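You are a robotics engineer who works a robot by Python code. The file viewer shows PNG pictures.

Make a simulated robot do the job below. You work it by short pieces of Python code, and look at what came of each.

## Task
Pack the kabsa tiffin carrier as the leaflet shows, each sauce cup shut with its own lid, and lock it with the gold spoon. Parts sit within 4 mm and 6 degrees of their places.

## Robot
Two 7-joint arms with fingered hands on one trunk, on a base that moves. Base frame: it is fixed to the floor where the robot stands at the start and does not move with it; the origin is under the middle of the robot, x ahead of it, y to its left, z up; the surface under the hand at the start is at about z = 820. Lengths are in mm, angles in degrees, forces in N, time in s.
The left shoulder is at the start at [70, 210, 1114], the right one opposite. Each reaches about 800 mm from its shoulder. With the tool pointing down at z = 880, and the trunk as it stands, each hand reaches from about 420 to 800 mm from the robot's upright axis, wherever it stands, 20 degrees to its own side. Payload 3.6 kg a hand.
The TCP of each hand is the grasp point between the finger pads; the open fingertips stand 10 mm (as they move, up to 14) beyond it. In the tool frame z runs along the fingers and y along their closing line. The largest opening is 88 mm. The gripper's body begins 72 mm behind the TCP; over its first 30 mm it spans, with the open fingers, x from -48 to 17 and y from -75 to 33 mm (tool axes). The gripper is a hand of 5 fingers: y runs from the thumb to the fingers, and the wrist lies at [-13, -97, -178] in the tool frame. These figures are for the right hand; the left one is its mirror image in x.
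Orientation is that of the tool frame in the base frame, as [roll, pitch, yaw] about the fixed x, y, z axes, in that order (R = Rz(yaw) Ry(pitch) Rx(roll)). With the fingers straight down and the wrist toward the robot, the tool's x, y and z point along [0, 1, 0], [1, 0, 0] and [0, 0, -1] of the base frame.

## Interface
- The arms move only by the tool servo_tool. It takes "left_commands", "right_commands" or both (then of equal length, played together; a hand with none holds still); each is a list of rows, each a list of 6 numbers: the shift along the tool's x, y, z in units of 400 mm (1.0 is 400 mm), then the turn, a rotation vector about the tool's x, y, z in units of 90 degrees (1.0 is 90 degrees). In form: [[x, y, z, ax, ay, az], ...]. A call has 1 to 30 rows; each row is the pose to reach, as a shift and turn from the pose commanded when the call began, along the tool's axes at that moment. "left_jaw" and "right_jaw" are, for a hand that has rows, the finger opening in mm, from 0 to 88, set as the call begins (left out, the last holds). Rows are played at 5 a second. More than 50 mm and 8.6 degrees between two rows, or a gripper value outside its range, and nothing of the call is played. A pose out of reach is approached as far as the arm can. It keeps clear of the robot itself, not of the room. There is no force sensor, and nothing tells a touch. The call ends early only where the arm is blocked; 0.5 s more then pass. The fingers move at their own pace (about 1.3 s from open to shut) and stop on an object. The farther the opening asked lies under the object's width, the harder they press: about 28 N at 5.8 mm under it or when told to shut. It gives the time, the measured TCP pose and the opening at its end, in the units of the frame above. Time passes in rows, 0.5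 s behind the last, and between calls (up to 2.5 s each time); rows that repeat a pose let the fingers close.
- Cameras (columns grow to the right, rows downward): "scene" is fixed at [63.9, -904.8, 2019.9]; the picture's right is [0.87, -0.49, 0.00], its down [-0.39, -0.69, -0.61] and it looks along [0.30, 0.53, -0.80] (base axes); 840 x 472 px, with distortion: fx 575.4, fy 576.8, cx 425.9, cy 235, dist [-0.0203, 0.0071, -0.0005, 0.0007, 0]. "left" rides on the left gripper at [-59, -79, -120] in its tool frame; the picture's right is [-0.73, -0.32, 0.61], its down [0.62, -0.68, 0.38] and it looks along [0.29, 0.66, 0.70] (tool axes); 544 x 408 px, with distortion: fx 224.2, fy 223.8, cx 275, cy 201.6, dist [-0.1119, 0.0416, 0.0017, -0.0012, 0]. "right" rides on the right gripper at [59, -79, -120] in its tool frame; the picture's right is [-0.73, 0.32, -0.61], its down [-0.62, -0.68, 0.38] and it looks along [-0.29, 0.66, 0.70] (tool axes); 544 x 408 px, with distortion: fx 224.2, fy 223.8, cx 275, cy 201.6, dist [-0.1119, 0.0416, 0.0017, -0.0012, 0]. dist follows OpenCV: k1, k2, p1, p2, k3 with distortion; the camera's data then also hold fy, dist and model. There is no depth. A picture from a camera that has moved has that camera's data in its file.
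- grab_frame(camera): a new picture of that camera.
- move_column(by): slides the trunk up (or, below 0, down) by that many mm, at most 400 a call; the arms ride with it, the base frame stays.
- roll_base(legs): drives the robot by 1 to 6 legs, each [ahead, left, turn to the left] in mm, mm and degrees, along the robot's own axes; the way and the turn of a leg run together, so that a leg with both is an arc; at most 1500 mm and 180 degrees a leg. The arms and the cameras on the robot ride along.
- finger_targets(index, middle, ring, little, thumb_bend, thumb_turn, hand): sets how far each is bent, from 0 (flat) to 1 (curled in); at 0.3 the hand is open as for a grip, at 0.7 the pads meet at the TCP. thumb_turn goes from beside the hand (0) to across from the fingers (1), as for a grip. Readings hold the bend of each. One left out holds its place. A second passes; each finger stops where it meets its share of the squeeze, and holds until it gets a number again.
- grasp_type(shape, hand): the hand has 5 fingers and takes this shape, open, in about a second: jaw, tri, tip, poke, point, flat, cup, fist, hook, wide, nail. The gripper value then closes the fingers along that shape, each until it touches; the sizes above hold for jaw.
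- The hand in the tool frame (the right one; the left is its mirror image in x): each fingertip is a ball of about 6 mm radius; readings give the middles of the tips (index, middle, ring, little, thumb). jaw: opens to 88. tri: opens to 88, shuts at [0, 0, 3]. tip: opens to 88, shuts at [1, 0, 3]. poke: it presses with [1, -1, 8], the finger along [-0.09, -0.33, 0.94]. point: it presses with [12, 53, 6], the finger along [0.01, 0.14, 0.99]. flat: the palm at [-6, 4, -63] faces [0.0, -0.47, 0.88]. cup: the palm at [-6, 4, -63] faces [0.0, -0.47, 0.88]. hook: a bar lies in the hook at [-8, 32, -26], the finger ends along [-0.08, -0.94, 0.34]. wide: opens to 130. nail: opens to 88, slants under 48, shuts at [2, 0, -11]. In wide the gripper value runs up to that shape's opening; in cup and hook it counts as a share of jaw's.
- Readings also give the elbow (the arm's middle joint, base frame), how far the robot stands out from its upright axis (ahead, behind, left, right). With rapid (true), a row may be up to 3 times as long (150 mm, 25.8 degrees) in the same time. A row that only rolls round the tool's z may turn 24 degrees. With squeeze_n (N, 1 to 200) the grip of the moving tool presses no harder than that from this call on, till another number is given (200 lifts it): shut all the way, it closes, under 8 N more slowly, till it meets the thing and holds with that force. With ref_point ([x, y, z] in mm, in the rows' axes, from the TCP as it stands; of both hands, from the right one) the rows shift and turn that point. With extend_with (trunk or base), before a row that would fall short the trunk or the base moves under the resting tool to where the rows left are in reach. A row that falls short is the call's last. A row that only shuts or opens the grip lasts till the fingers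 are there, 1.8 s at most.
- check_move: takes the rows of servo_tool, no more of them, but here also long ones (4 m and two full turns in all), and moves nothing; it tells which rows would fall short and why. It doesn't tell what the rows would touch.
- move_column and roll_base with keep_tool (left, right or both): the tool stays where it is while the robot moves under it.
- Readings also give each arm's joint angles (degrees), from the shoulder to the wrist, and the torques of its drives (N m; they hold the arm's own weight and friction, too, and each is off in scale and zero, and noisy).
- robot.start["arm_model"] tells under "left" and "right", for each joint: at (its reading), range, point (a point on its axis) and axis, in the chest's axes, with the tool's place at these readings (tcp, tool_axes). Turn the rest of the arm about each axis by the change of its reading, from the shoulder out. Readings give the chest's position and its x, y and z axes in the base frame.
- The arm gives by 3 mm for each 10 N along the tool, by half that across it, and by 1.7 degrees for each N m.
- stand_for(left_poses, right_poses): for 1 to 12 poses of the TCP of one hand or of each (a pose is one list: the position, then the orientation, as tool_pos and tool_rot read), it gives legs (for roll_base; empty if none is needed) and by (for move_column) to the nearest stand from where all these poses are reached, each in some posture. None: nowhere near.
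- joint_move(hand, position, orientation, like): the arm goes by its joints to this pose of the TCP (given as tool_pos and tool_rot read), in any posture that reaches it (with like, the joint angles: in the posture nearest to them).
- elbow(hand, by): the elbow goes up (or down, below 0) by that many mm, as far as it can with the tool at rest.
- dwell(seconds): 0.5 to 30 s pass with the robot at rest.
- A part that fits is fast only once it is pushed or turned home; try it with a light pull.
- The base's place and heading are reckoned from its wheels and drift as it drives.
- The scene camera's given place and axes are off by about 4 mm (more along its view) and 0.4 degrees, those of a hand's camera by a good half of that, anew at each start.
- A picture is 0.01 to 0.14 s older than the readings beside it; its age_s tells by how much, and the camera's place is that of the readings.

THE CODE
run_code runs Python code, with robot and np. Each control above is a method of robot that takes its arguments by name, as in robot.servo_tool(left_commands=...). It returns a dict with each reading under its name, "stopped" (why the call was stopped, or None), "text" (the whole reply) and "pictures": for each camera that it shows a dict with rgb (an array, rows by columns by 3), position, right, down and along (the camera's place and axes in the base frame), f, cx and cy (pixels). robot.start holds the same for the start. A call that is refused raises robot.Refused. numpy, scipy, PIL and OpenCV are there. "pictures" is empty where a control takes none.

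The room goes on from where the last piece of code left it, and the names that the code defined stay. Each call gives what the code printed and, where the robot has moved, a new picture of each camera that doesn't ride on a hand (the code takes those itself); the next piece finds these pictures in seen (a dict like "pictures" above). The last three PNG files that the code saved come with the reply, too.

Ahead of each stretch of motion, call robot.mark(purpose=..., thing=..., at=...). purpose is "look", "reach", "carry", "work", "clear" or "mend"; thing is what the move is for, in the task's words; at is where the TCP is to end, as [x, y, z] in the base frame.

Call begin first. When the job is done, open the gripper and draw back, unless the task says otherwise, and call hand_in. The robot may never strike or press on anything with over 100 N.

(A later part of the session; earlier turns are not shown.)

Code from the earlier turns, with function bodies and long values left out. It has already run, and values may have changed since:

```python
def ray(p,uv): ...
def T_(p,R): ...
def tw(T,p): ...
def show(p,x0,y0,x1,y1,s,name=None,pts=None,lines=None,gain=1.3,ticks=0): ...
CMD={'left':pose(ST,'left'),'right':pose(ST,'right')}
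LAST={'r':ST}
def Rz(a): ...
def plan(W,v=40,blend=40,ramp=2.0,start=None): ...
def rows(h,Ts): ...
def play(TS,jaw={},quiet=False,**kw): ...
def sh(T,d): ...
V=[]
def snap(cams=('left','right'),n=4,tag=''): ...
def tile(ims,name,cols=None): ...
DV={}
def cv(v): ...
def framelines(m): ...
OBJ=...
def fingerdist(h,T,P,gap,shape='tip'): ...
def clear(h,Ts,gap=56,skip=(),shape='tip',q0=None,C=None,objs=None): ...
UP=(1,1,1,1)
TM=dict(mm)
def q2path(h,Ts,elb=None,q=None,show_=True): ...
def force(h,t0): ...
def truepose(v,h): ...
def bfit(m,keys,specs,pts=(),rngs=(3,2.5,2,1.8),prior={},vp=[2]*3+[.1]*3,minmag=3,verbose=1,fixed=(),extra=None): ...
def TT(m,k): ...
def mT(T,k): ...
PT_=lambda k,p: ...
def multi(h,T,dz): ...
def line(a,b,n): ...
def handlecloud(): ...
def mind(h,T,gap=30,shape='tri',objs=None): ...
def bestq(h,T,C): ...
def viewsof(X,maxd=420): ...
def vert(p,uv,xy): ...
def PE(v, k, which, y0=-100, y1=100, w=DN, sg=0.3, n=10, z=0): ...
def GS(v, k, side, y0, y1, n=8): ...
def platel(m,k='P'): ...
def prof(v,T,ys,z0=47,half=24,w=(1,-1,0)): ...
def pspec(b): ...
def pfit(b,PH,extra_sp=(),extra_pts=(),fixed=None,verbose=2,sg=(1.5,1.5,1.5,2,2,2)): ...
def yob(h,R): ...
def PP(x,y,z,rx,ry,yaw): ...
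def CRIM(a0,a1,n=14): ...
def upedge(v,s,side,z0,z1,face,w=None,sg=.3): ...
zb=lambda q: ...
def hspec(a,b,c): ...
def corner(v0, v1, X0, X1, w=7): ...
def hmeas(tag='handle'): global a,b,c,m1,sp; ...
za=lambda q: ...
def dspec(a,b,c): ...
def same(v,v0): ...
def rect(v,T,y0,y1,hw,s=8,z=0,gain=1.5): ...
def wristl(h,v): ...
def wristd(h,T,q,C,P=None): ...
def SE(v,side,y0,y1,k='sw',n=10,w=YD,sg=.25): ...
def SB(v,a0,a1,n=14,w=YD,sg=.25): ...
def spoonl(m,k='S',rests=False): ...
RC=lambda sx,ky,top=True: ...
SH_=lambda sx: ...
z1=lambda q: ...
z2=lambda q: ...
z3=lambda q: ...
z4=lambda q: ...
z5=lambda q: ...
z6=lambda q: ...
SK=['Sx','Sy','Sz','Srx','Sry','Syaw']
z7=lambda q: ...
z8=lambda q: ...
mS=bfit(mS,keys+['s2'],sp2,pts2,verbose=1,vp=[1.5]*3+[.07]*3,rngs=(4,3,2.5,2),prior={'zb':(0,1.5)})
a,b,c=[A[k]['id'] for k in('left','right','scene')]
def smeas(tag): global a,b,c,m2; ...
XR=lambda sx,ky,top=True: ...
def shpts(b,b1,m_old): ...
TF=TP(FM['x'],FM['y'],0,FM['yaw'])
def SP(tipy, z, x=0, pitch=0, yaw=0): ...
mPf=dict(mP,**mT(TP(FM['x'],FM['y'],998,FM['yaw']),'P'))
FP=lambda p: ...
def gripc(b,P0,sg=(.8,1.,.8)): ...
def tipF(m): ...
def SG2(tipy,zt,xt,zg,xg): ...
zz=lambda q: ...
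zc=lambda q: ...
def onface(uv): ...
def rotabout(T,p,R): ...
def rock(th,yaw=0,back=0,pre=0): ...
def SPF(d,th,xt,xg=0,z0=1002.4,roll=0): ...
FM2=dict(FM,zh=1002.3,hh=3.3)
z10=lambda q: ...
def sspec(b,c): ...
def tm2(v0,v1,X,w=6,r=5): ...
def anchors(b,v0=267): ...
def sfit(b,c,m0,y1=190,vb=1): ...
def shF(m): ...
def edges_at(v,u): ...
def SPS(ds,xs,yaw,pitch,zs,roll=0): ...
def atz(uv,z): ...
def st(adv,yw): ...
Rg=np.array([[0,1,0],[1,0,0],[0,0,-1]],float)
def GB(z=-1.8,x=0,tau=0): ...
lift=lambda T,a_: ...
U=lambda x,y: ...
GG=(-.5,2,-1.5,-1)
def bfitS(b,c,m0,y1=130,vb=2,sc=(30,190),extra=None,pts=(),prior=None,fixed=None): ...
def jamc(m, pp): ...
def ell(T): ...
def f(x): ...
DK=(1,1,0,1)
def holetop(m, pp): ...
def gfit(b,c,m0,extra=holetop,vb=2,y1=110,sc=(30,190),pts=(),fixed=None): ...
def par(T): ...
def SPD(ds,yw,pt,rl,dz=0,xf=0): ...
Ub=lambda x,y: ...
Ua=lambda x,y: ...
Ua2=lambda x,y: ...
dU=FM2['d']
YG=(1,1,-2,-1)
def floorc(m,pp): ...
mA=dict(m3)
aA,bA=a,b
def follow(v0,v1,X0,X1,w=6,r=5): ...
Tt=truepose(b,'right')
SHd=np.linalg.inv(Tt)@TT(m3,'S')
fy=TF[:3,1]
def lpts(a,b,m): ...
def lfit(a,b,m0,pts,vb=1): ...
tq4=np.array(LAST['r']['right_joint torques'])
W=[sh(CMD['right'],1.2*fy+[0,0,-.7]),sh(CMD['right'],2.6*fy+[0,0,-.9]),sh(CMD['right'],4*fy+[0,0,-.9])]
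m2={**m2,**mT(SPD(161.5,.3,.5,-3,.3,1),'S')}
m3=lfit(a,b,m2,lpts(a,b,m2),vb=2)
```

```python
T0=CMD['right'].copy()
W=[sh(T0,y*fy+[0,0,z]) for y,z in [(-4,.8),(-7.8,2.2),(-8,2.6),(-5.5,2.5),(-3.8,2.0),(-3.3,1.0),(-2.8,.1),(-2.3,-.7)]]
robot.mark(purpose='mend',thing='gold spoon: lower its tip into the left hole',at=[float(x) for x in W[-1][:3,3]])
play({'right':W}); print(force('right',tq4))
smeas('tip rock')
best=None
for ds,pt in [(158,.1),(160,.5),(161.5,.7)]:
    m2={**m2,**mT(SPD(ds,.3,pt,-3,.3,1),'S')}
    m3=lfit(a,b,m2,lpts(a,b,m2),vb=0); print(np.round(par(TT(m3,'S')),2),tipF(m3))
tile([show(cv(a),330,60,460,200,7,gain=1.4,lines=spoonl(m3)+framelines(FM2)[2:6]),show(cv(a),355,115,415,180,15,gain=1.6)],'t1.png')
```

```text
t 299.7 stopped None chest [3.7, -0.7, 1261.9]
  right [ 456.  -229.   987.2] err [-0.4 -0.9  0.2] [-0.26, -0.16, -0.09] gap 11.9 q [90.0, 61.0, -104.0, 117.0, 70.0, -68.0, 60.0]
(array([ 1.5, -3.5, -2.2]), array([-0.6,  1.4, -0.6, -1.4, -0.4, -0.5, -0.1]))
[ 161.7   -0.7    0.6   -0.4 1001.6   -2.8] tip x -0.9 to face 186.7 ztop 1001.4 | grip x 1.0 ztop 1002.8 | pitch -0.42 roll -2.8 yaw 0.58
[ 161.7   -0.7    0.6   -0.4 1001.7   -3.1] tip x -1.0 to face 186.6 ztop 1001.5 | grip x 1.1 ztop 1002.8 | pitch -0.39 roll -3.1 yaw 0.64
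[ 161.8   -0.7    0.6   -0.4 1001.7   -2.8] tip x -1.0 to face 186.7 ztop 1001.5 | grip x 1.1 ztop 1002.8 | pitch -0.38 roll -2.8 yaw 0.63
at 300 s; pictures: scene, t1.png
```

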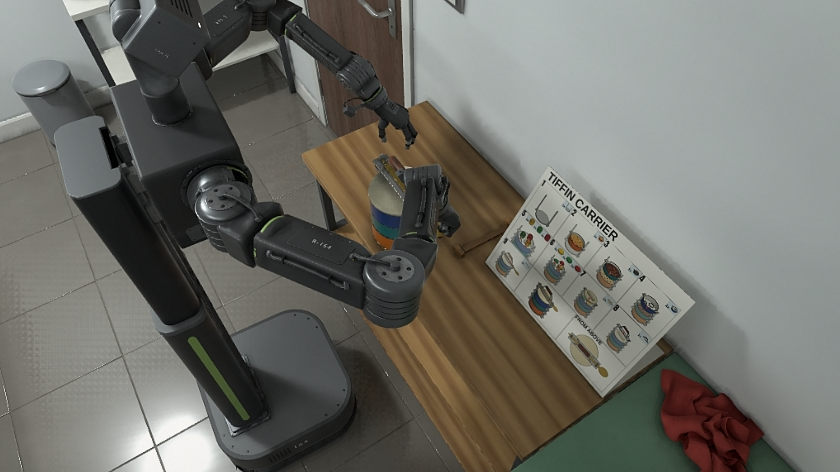

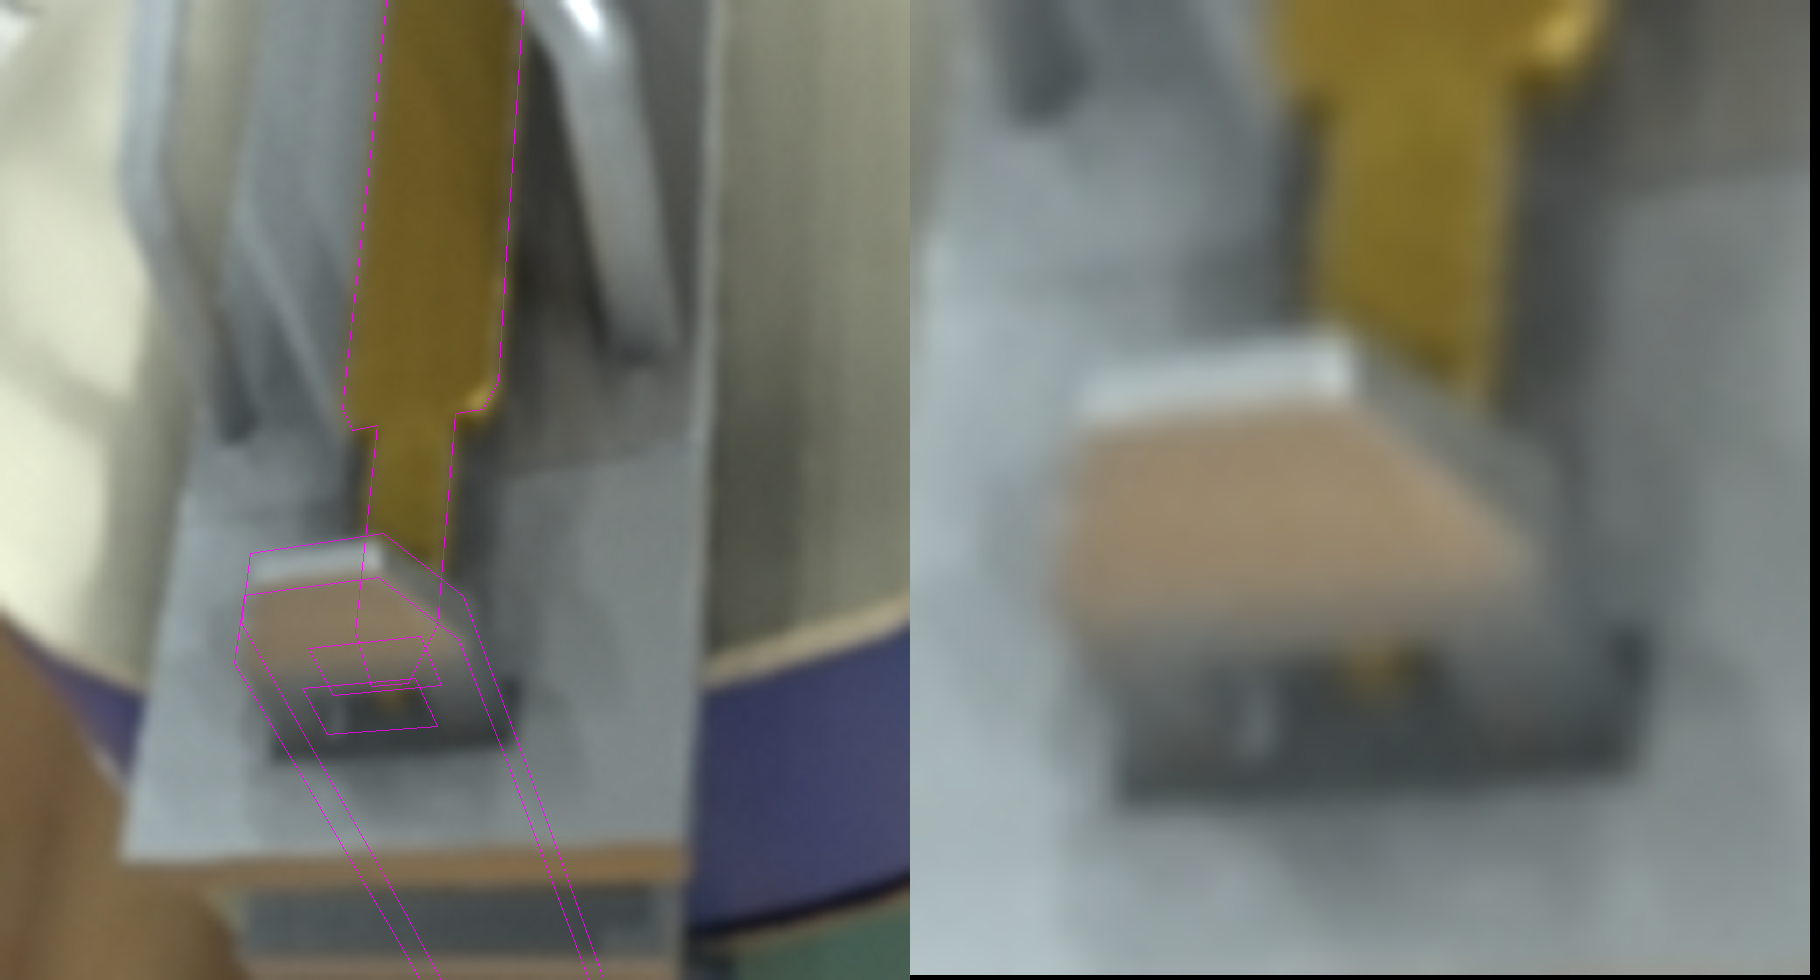

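```python
MM=np.linalg.inv(TT(m3,'S'))@CMD['right']; x0=par(TT(m3,'S')); x1=par(SPD(186.0,0.1,0,-1.5,1.0,0.3))
W=[SPS(*(x0+(x1-x0)*t))@MM for t in (.12,.34,.58,.78,.9,.96,1)]
print([np.round(T[:3,3]-CMD['right'][:3,3],1).tolist() for T in W]); clear('right',W,12,shape='tri',skip=('spoon',))
robot.mark(purpose='work',thing='gold spoon: push it home',at=[float(x) for x in W[-1][:3,3]])
tq5=np.array(LAST['r']['right_joint torques'])
play({'right':W}); print(force('right',tq5),LAST['r']['right_fingertips'])
smeas('home')
m2={**m2,**mT(SPS(*x1),'S')}
tile([show(cv(a),330,80,460,220,7,gain=1.4,lines=spoonl(m2)+framelines(FM2)[2:6]),show(cv(b),110,90,340,300,4,gain=1.3,lines=spoonl(m2)+framelines(FM2)[6:])],'t1.png')
show(cv(a),345,115,425,205,12,gain=1.6).save('t2.png')
```

```text
[[-0.3, 2.9, 0.1], [-0.8, 8.3, 0.2], [-1.4, 14.1, 0.4], [-1.9, 19.0, 0.5], [-2.2, 21.9, 0.6], [-2.3, 23.4, 0.7], [-2.4, 24.4, 0.7]]
right . . . 24:index/handle 21:index/handle 20:index/handle 19:index/handle
t 301.2 stopped None chest [3.9, -2.4, 1262.7]
  right [ 453.9 -207.6  986.8] err [-0.1 -3.9 -0.9] [-0.0, 0.0, -0.14] gap 11.9 q [90.0, 57.0, -103.0, 116.0, 71.0, -70.0, 64.0]
(array([-4.3,  5.6,  3.1]), array([ 0.2, -2. ,  0.6,  3. ,  0.5,  0.9,  0.2])) [[7.4, 7.8, 2.2], [-8.4, -1.8, -3.2], [-20.7, -4.1, -55.2], [-30.9, -5.2, -60.0], [0.0, -10.6, 0.1]]
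at 301 s; pictures: scene, t1.png, t2.png
```

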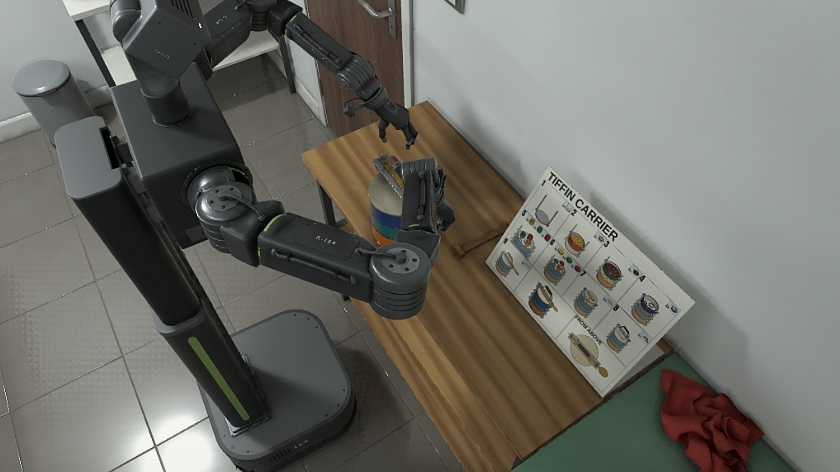

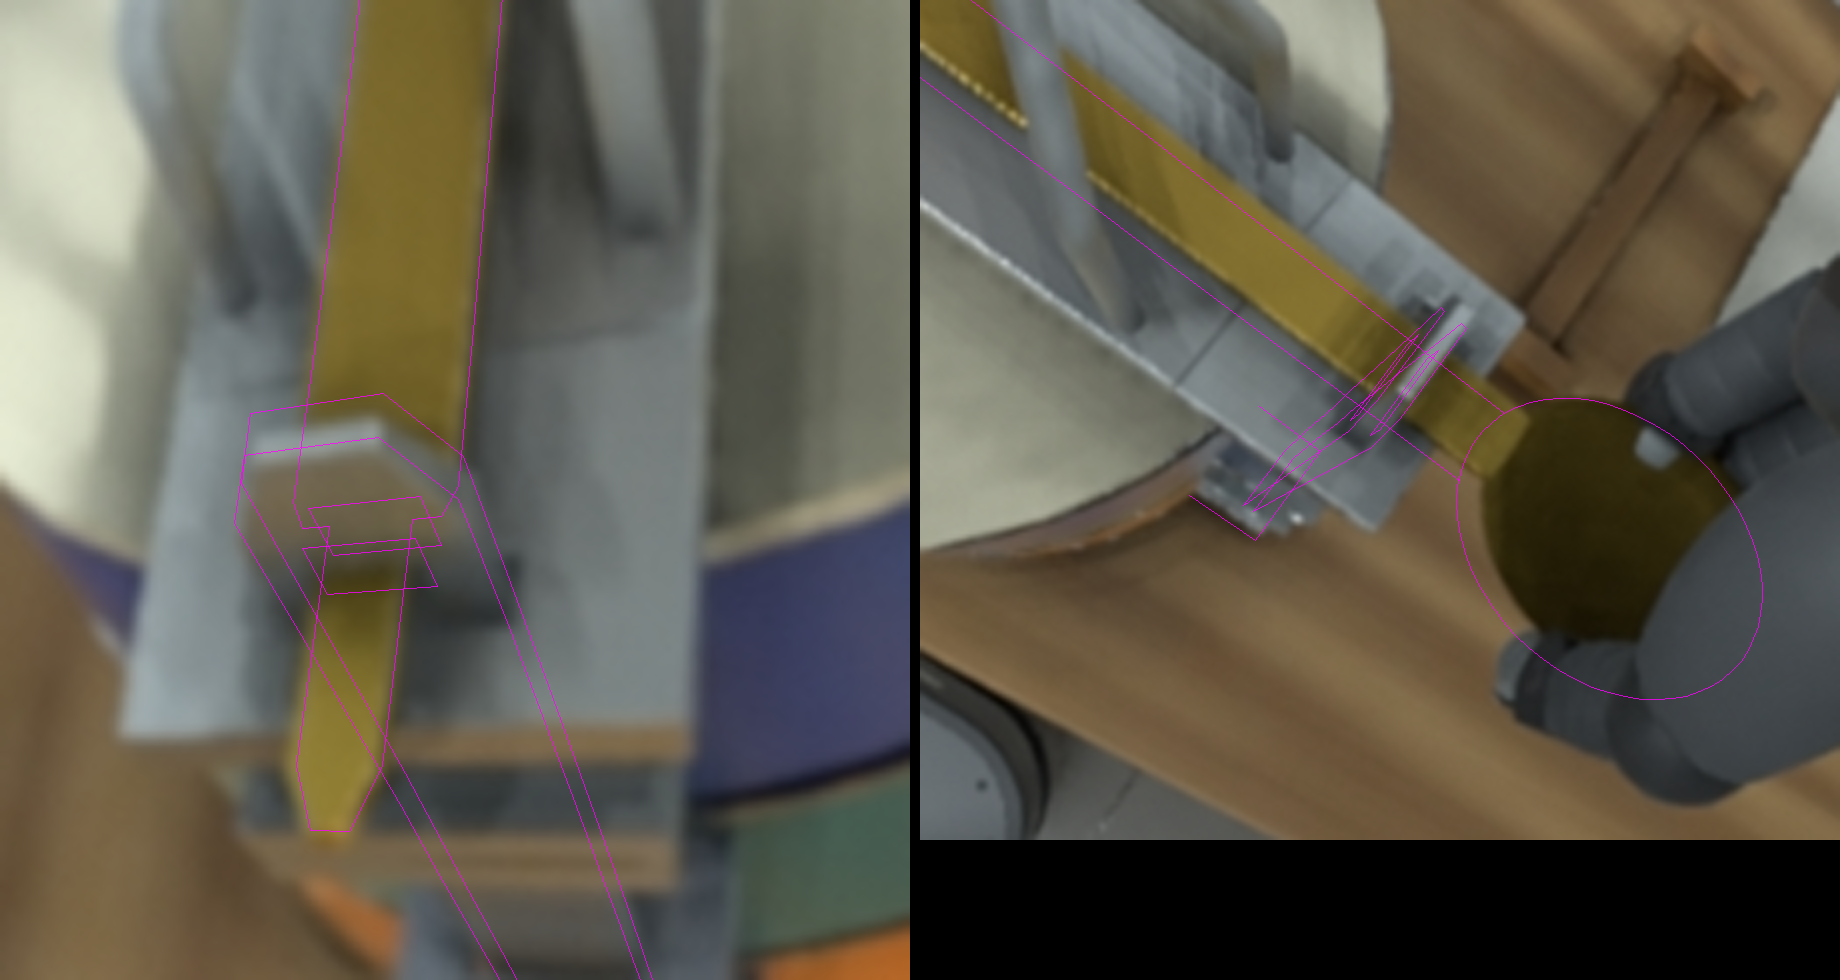

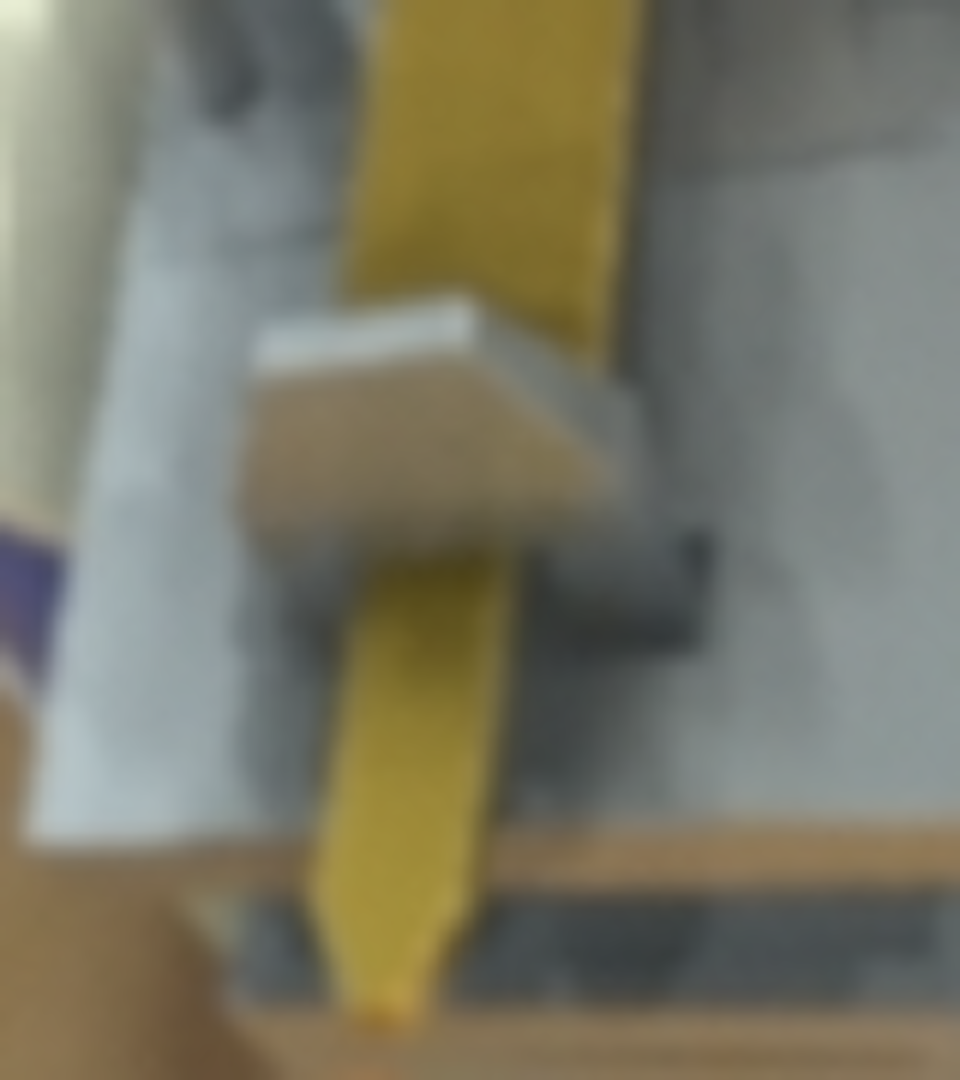

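```python
TSf=SPD(183.5,0,0,0,0,.5); mF={**mS,**mT(TSf,'S')}
OBJ['spoon']=np.concatenate([tw(TSf,[[x,y,0] for x in(-6,6) for y in np.arange(0,226,5)]),spoonl(mF)[1]])
T0=CMD['right'].copy(); I3=np.eye(3)
W1=T0@T_([-4,5,-40],I3); Wend=T_([455,-300,1070],Rz(5)@Rg)
Wr=plan({'right':[W1,Wend]},v=28,blend=18)['right']
print([np.round(T[:3,3]).tolist() for T in Wr])
for T in [T0]+Wr[:5]:
    print({k:round(float(v),1) for k,v in fingerdist('right',T,OBJ['spoon'],62,'tri').items()})
clear('right',Wr,62,shape='tri',skip=('spoon',)); q2path('right',Wr)
print(robot.check_move(right_commands=rows('right',Wr))['text'][:100])
```

```text
[[457.0, -205.0, 994.0], [467.0, -207.0, 1012.0], [471.0, -223.0, 1030.0], [467.0, -242.0, 1040.0], [463.0, -262.0, 1050.0], [459.0, -281.0, 1060.0], [456.0, -295.0, 1068.0], [455.0, -300.0, 1070.0]]
{'thumb': 19.4, 'index': 8.4, 'middle': 7.8, 'curl': 4.2}
{'thumb': 17.1, 'index': 9.5, 'middle': 9.4, 'curl': 11.0}
{'thumb': 17.9, 'index': 10.0, 'middle': 10.8, 'curl': 31.7}
{'thumb': 32.7, 'index': 16.1, 'middle': 19.9, 'curl': 53.8}
{'thumb': 45.3, 'index': 27.2, 'middle': 33.6, 'curl': 68.7}
{'thumb': 61.1, 'index': 43.2, 'middle': 51.4, 'curl': 86.0}
right 22:index/blue . . . . . . .
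56/m11 56/m9 60/m10 65/m12 71/m14 77/m17 81/m15 83/m15 end [96, 83, -99, 129, 61, -61, 50]
every row is in reach
right fingertips at the last pose, as now bent (base frame): [[462.0, -293.0,
at 301 s; pictures: scene
```

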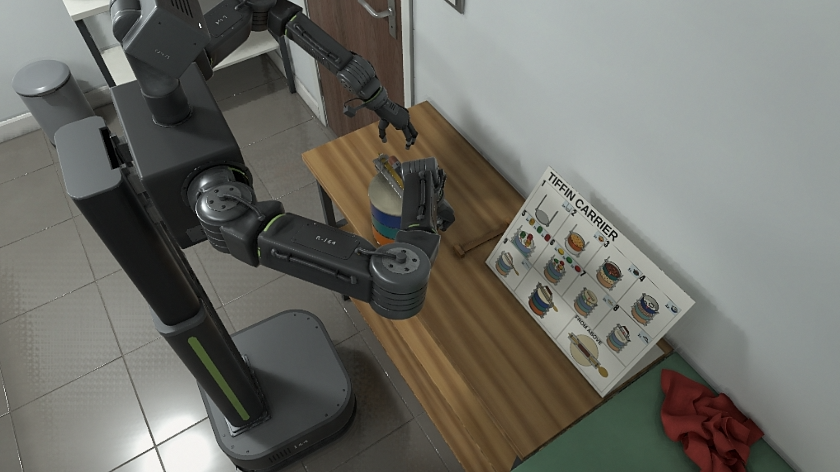

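```python
robot.mark(purpose='clear',thing='gold spoon',at=[float(x) for x in Wend[:3,3]])
play({'right':[CMD['right']]},jaw={'right':60},quiet=True); print(LAST['r']['right_finger_gap'],LAST['r']['time'])
assert LAST['r']['right_finger_gap']>52
play({'right':Wr})
smeas('released'); DV[b]=np.zeros(6)
tile([show(cv(a),330,60,460,220,6,gain=1.4),show(cv(c),350,130,480,270,7,gain=1.3)],'t1.png')
show(cv(b),0,0,544,408,3,gain=1.3).save('t2.png')
```

```text
59.3 303.2
t 305.4 stopped None chest [3.4, -1.2, 1265.5]
  right [ 454.  -302.7 1069.1] err [-1.  -2.7 -0.9] [-0.08, -0.21, -0.1] gap 60.0 q [95.0, 84.0, -99.0, 130.0, 60.0, -60.0, 50.0]
at 305 s; pictures: scene, t1.png, t2.png
```

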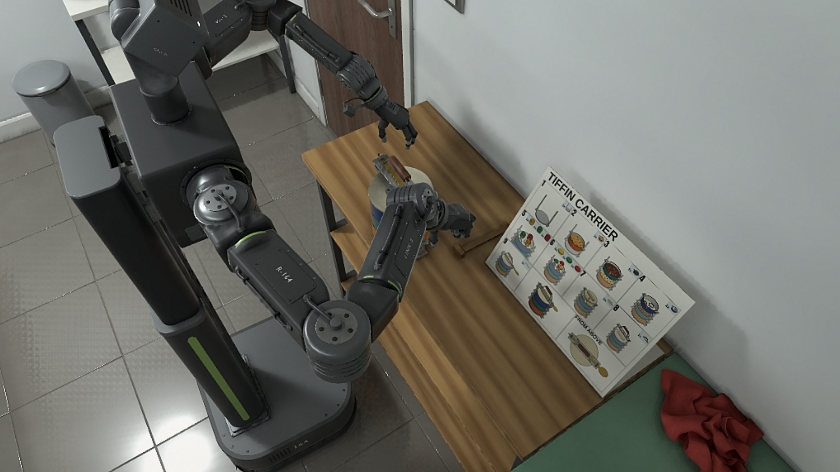

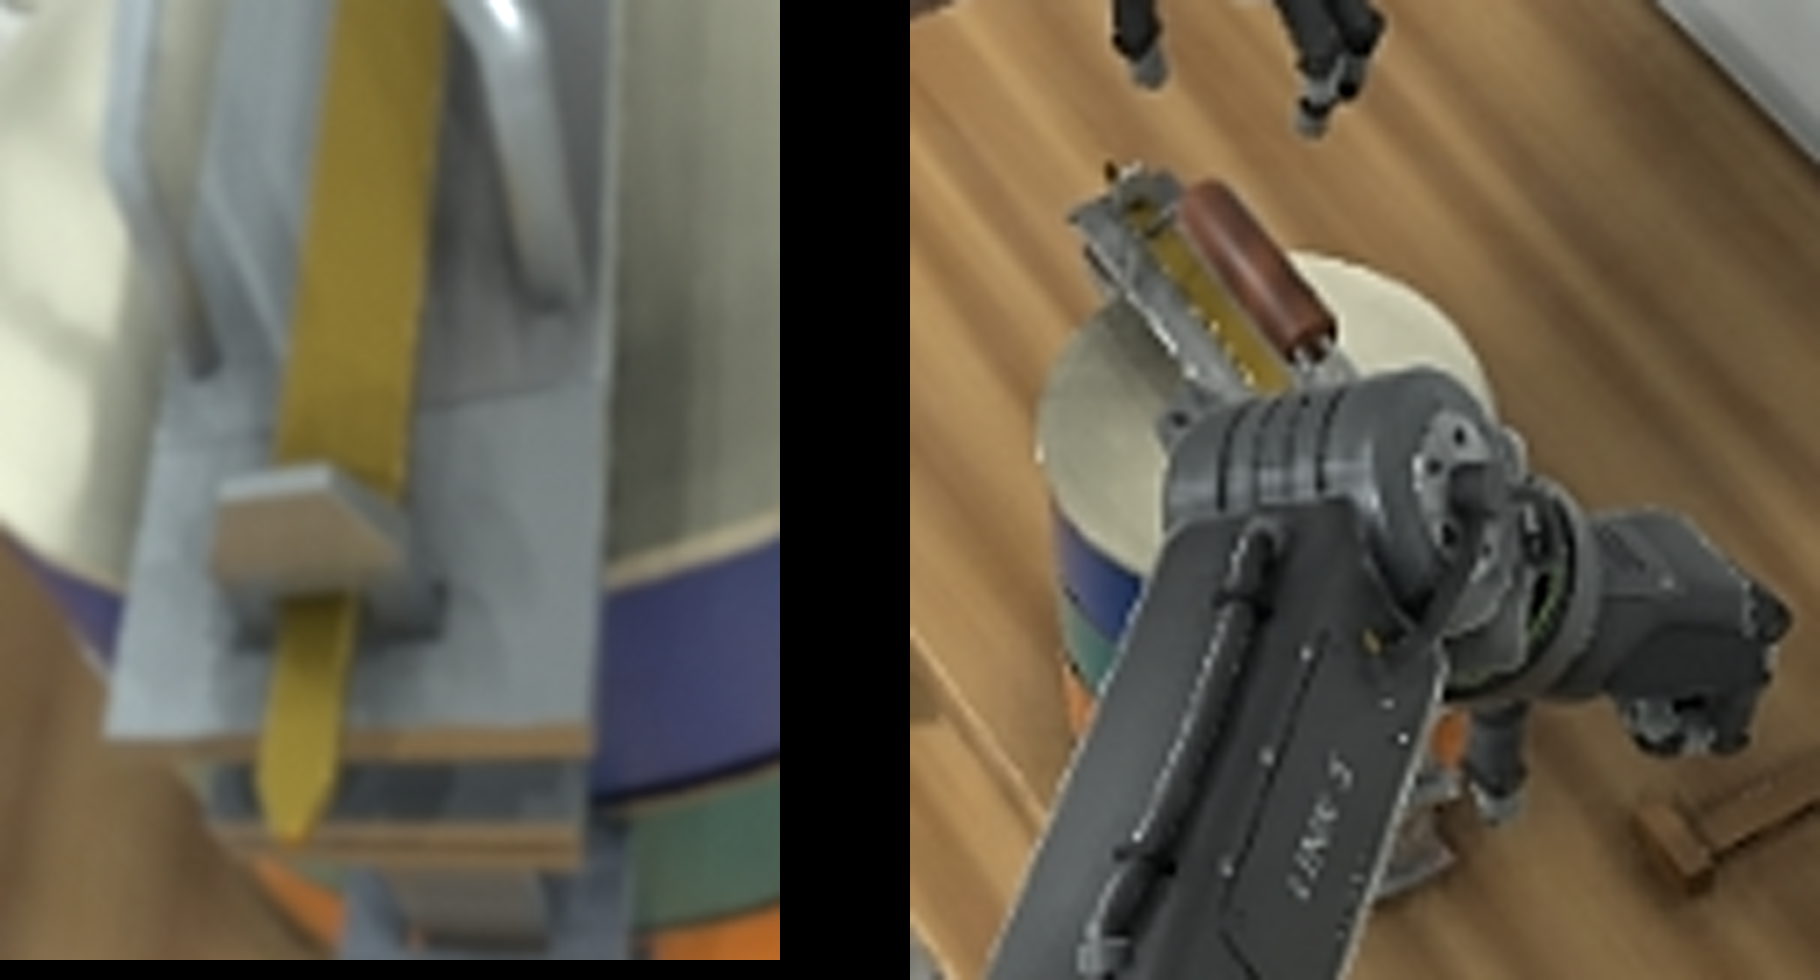

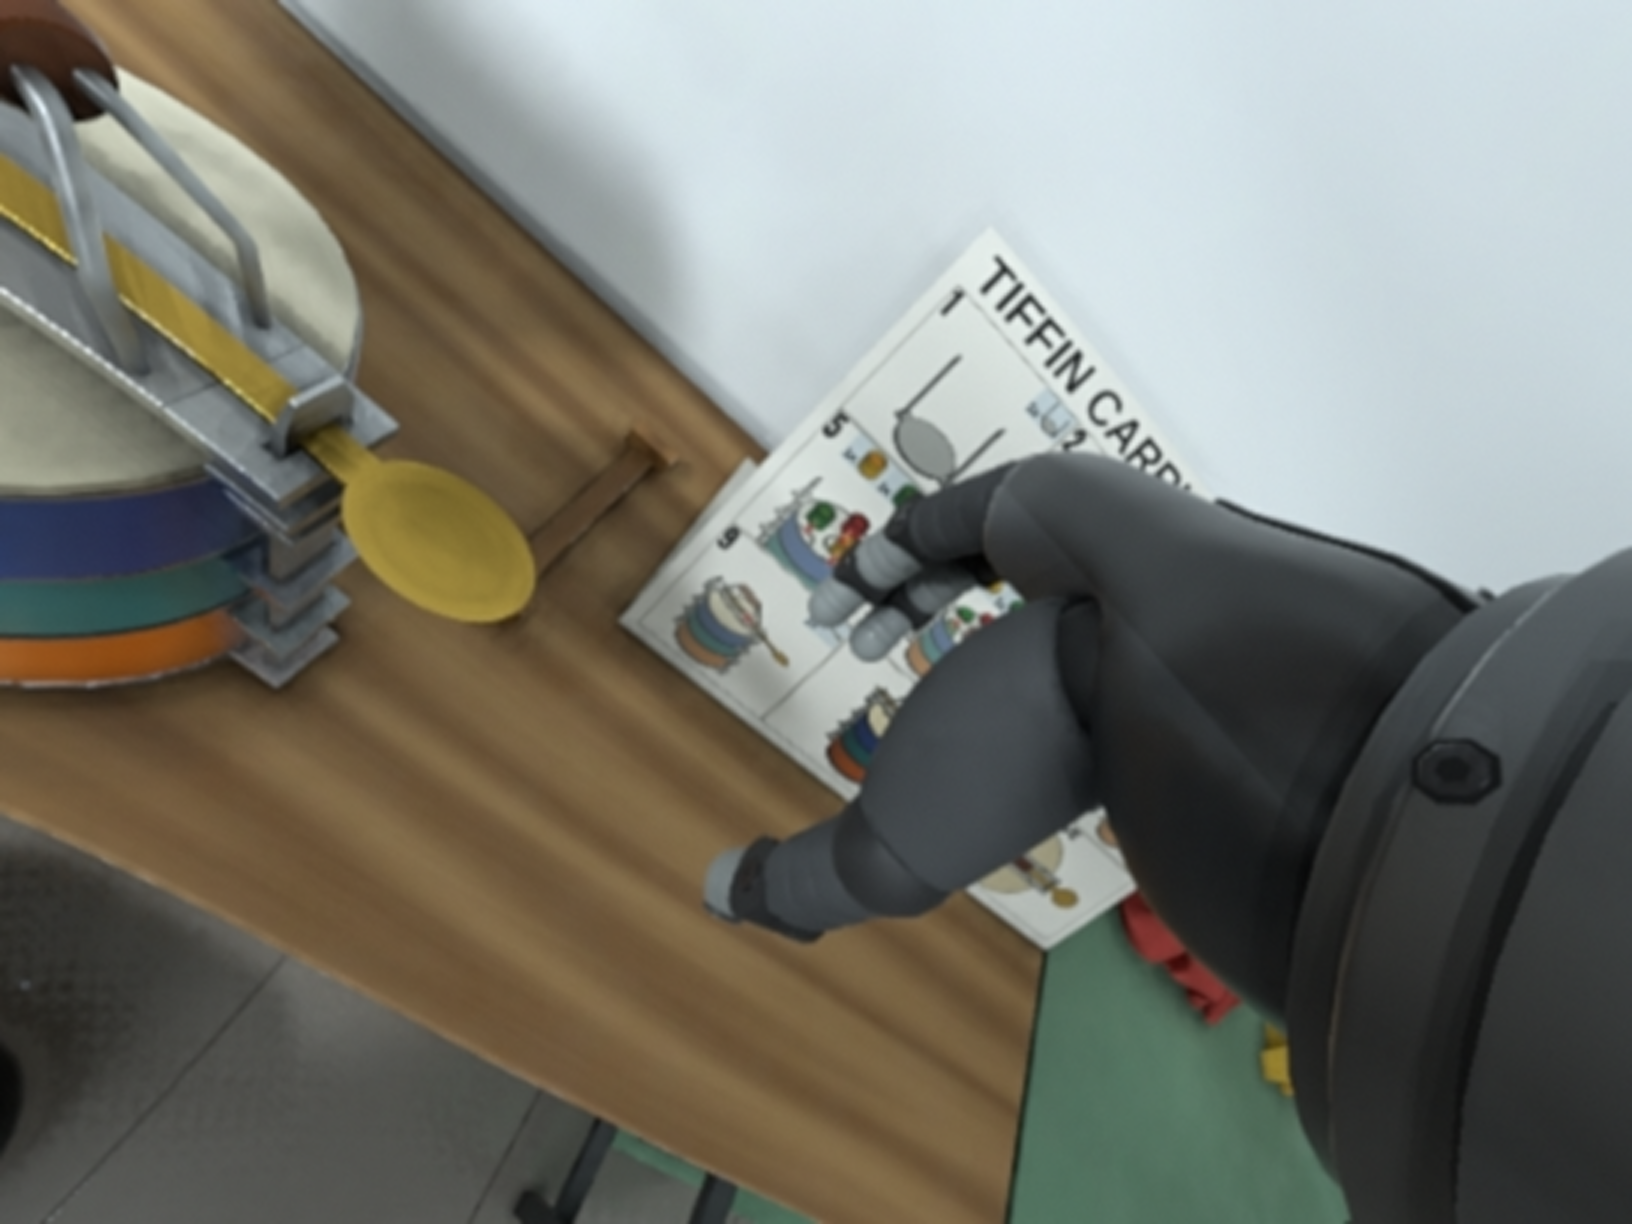

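```python
Ti=np.linalg.inv(TF)
def unp(v,uv,z):
    p_=cv(v); d=Ti[:3,:3]@ray(p_,np.array(uv,float))[0]; o=tw(Ti,p_['position'])[0]; return o+d*(z-o[2])/d[2]
tile([show(cv(a),355,125,425,205,12,gain=1.6),show(cv(b),70,110,190,220,9,gain=1.3)],'t1.png')
m2={**m2,**mT(SPD(183.3,0,0,0,0,.5),'S')}
mPn=bfit(mPf,['Px','Py','Pyaw'],[PE(b,'P','+x',-100,-65),PE(b,'P','-x',-100,0,w=UP),PE(b,'P','R')],fixed=(b,),rngs=(4,3,2),verbose=1)
m3=bfit(m2,SK,[SE(b,1,22,60,n=10,w=YG),SE(b,-1,22,60,n=10,w=YG),SB(b,120,420,n=30,w=GG),SE(a,1,135,185,n=12,w=YG),SE(a,-1,150,185,n=10,w=YG)],fixed=(a,b),rngs=(5,3,2),prior={'Sz':(1002.6,.3),'Srx':(0,.2)},verbose=2,minmag=1.5); print(np.round(par(TT(m3,'S')),1))
print('neck to plate end',tw(np.linalg.inv(TT(mPn,'P'))@TT(m3,'S'),[0,0,0]))
show(cv(b),0,40,200,240,8,gain=1.3,lines=spoonl(m3)+framelines(FM2)[6:]+platel(mPn)[:1]).save('t2.png')
```

```text
{'Px': '462.56~0.50', 'Py': '-68.74~0.15', 'Pyaw': '1.13~0.41'}
{'Sx': '463.19~0.20', 'Sy': '-180.04~0.27', 'Sz': '1002.44~0.29', 'Srx': '-0.20~0.18', 'Sry': '1.95~1.11', 'Syaw': '1.09~0.08'}
0:v330:10:0.00 1:v330:10:-0.34 2:v330:30:-0.13 3:v331:12:0.06 4:v331:10:0.19

[ 182.6    0.2   -0.6   -0.2 1001.8    2. ]
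neck to plate end [[  -1.6 -111.3    4.1]]
at 305 s; pictures: t2.png
```

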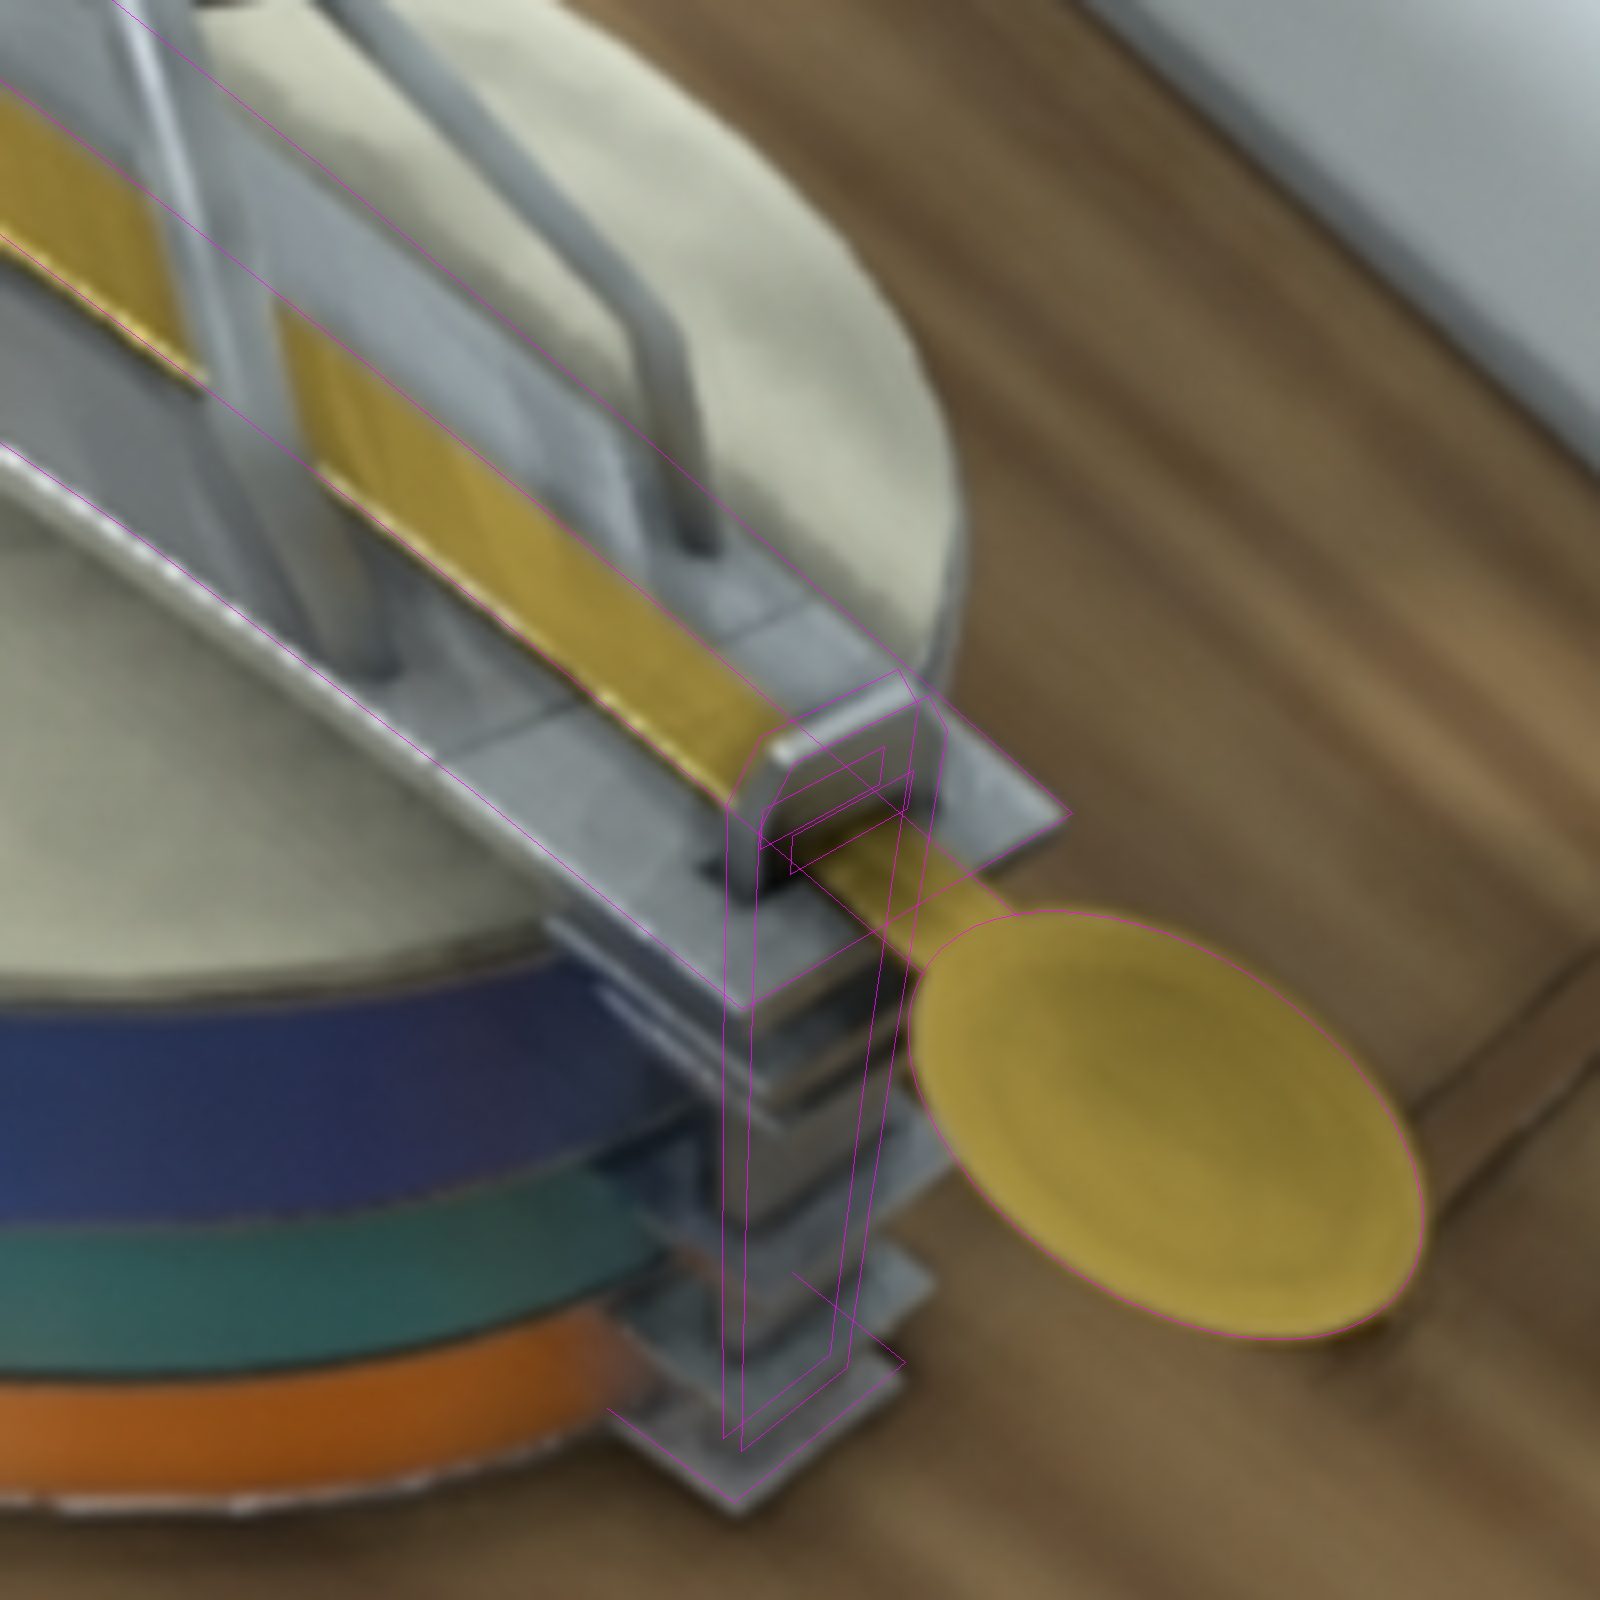

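```python
show(cv(a),355,125,425,215,12,gain=1.6,lines=spoonl(m3)+framelines(FM2)[2:6]).save('t1.png')
U=lambda x,y:np.array([(x+.5)/6-.5+330,(y+.5)/6-.5+60])
tip=unp(a,U(288,836),1002.4); top=(unp(a,U(222,495),1017.8)+unp(a,U(328,472),1017.8))/2; sl=unp(a,U(335,645),998.4); pe=unp(a,U(290,732),998.4)
print('tip',np.round(tip,1),'upright top',np.round(top,1),'slot outer edge',np.round(sl,1),'plate end',np.round(pe,1))
tile([show(V[285],360,300,440,380,11,gain=1.1),show(cv(c),365,140,415,190,18,gain=1.4)],'t2.png')
```

```text
tip [  -0.1  116.2 1002.4] upright top [  -0.5   92.8 1017.8] slot outer edge [ -0.7  96.2 998.4] plate end [  2.2 104.6 998.4]
at 305 s; pictures: t1.png, t2.png
```

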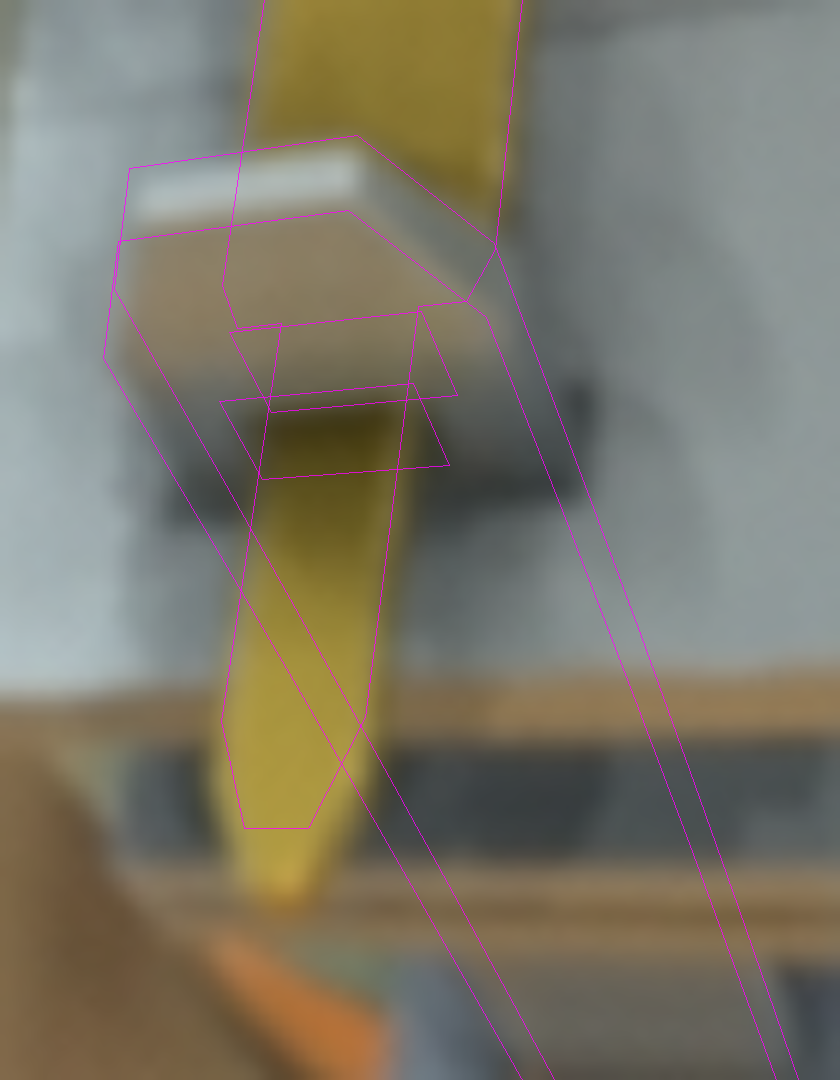

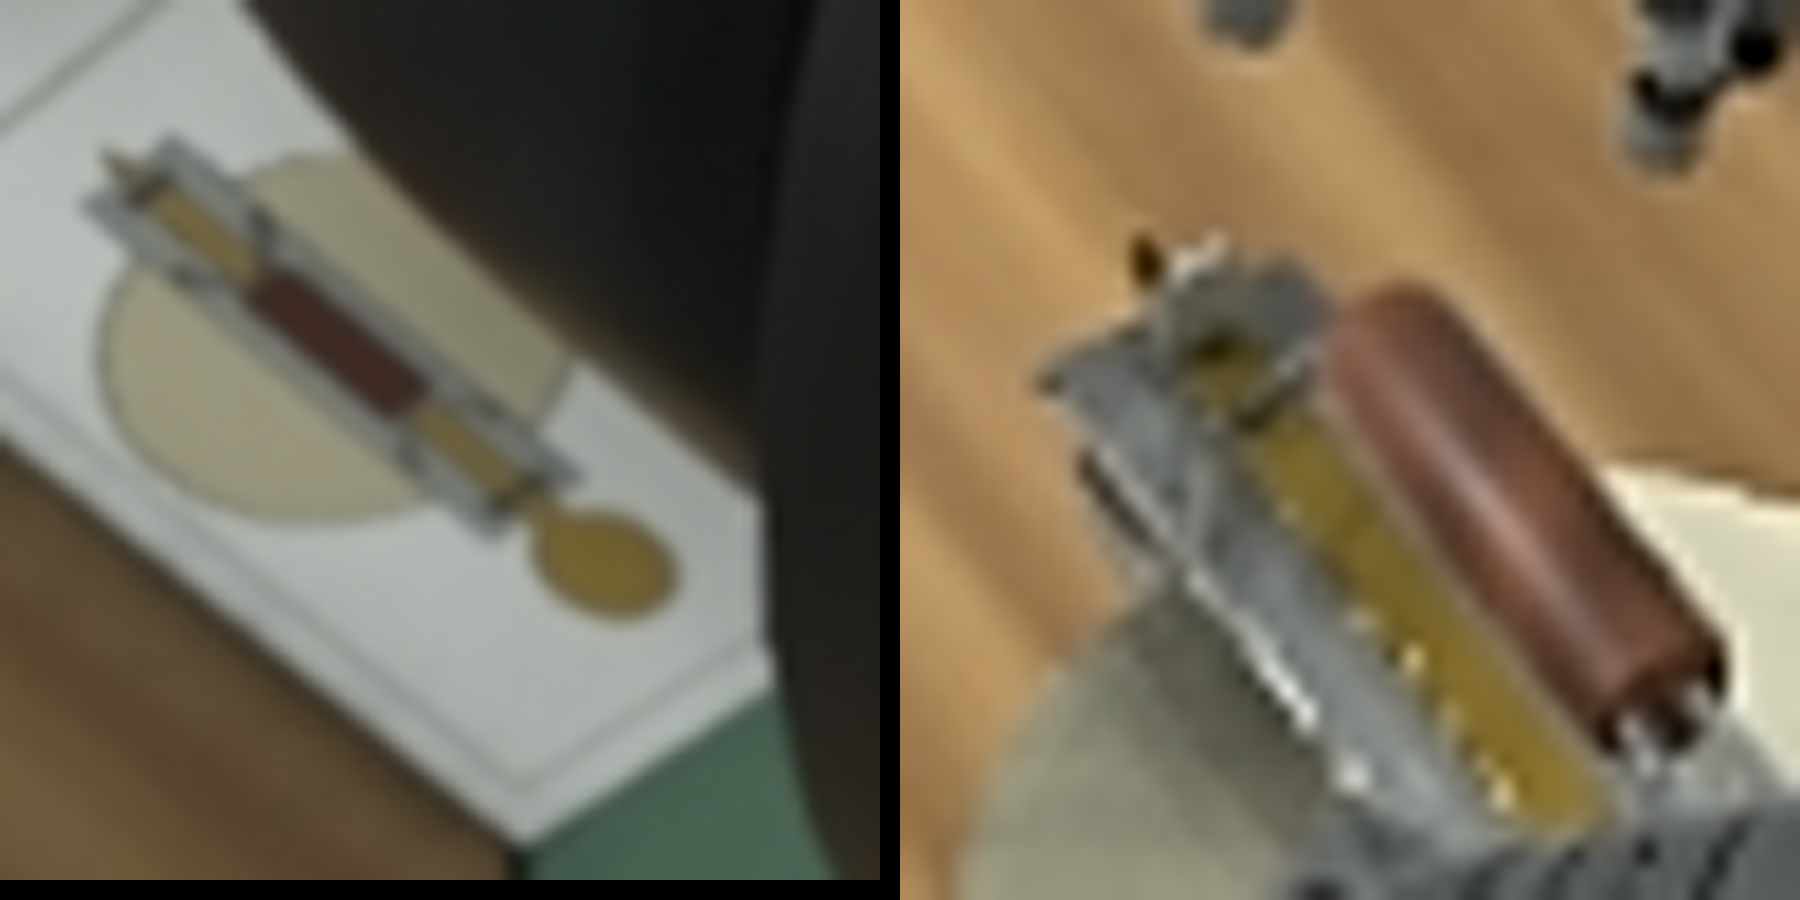

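```python
Wl=plan({'left':[sh(CMD['left'],[-15,110,55])]},v=30)['left']
clear('left',Wl,52,shape='tri')
r=robot.check_move(left_commands=rows('left',Wl)); print(r['text'][:40])
assert 'every row' in r['text']
robot.mark(purpose='clear',thing='tiffin carrier',at=[float(x) for x in Wl[-1][:3,3]])
play({'left':Wl})
A=snap(('left','right','scene'),tag='final')
tile([show(A['left'],0,0,544,408,2,gain=1.2),show(A['right'],0,0,400,408,2,gain=1.2)][:1],'t1.png')
show(A['right'],0,0,544,408,2,gain=1.2).save('t2.png')
```

```text
left . . . . . . .
every row is in reach
left fingertips at
t 307.2 stopped None chest [1.5, -0.2, 1263.1]
  left [ 509.3  184.4 1039.6] err [ 1.7 -1.5 -0.4] [-0.35, -0.07, -0.1] gap 52.2 q [99.0, 61.0, -110.0, 112.0, 85.0, -40.0, 8.0]
at 307 s; pictures: scene, t1.png, t2.png
```

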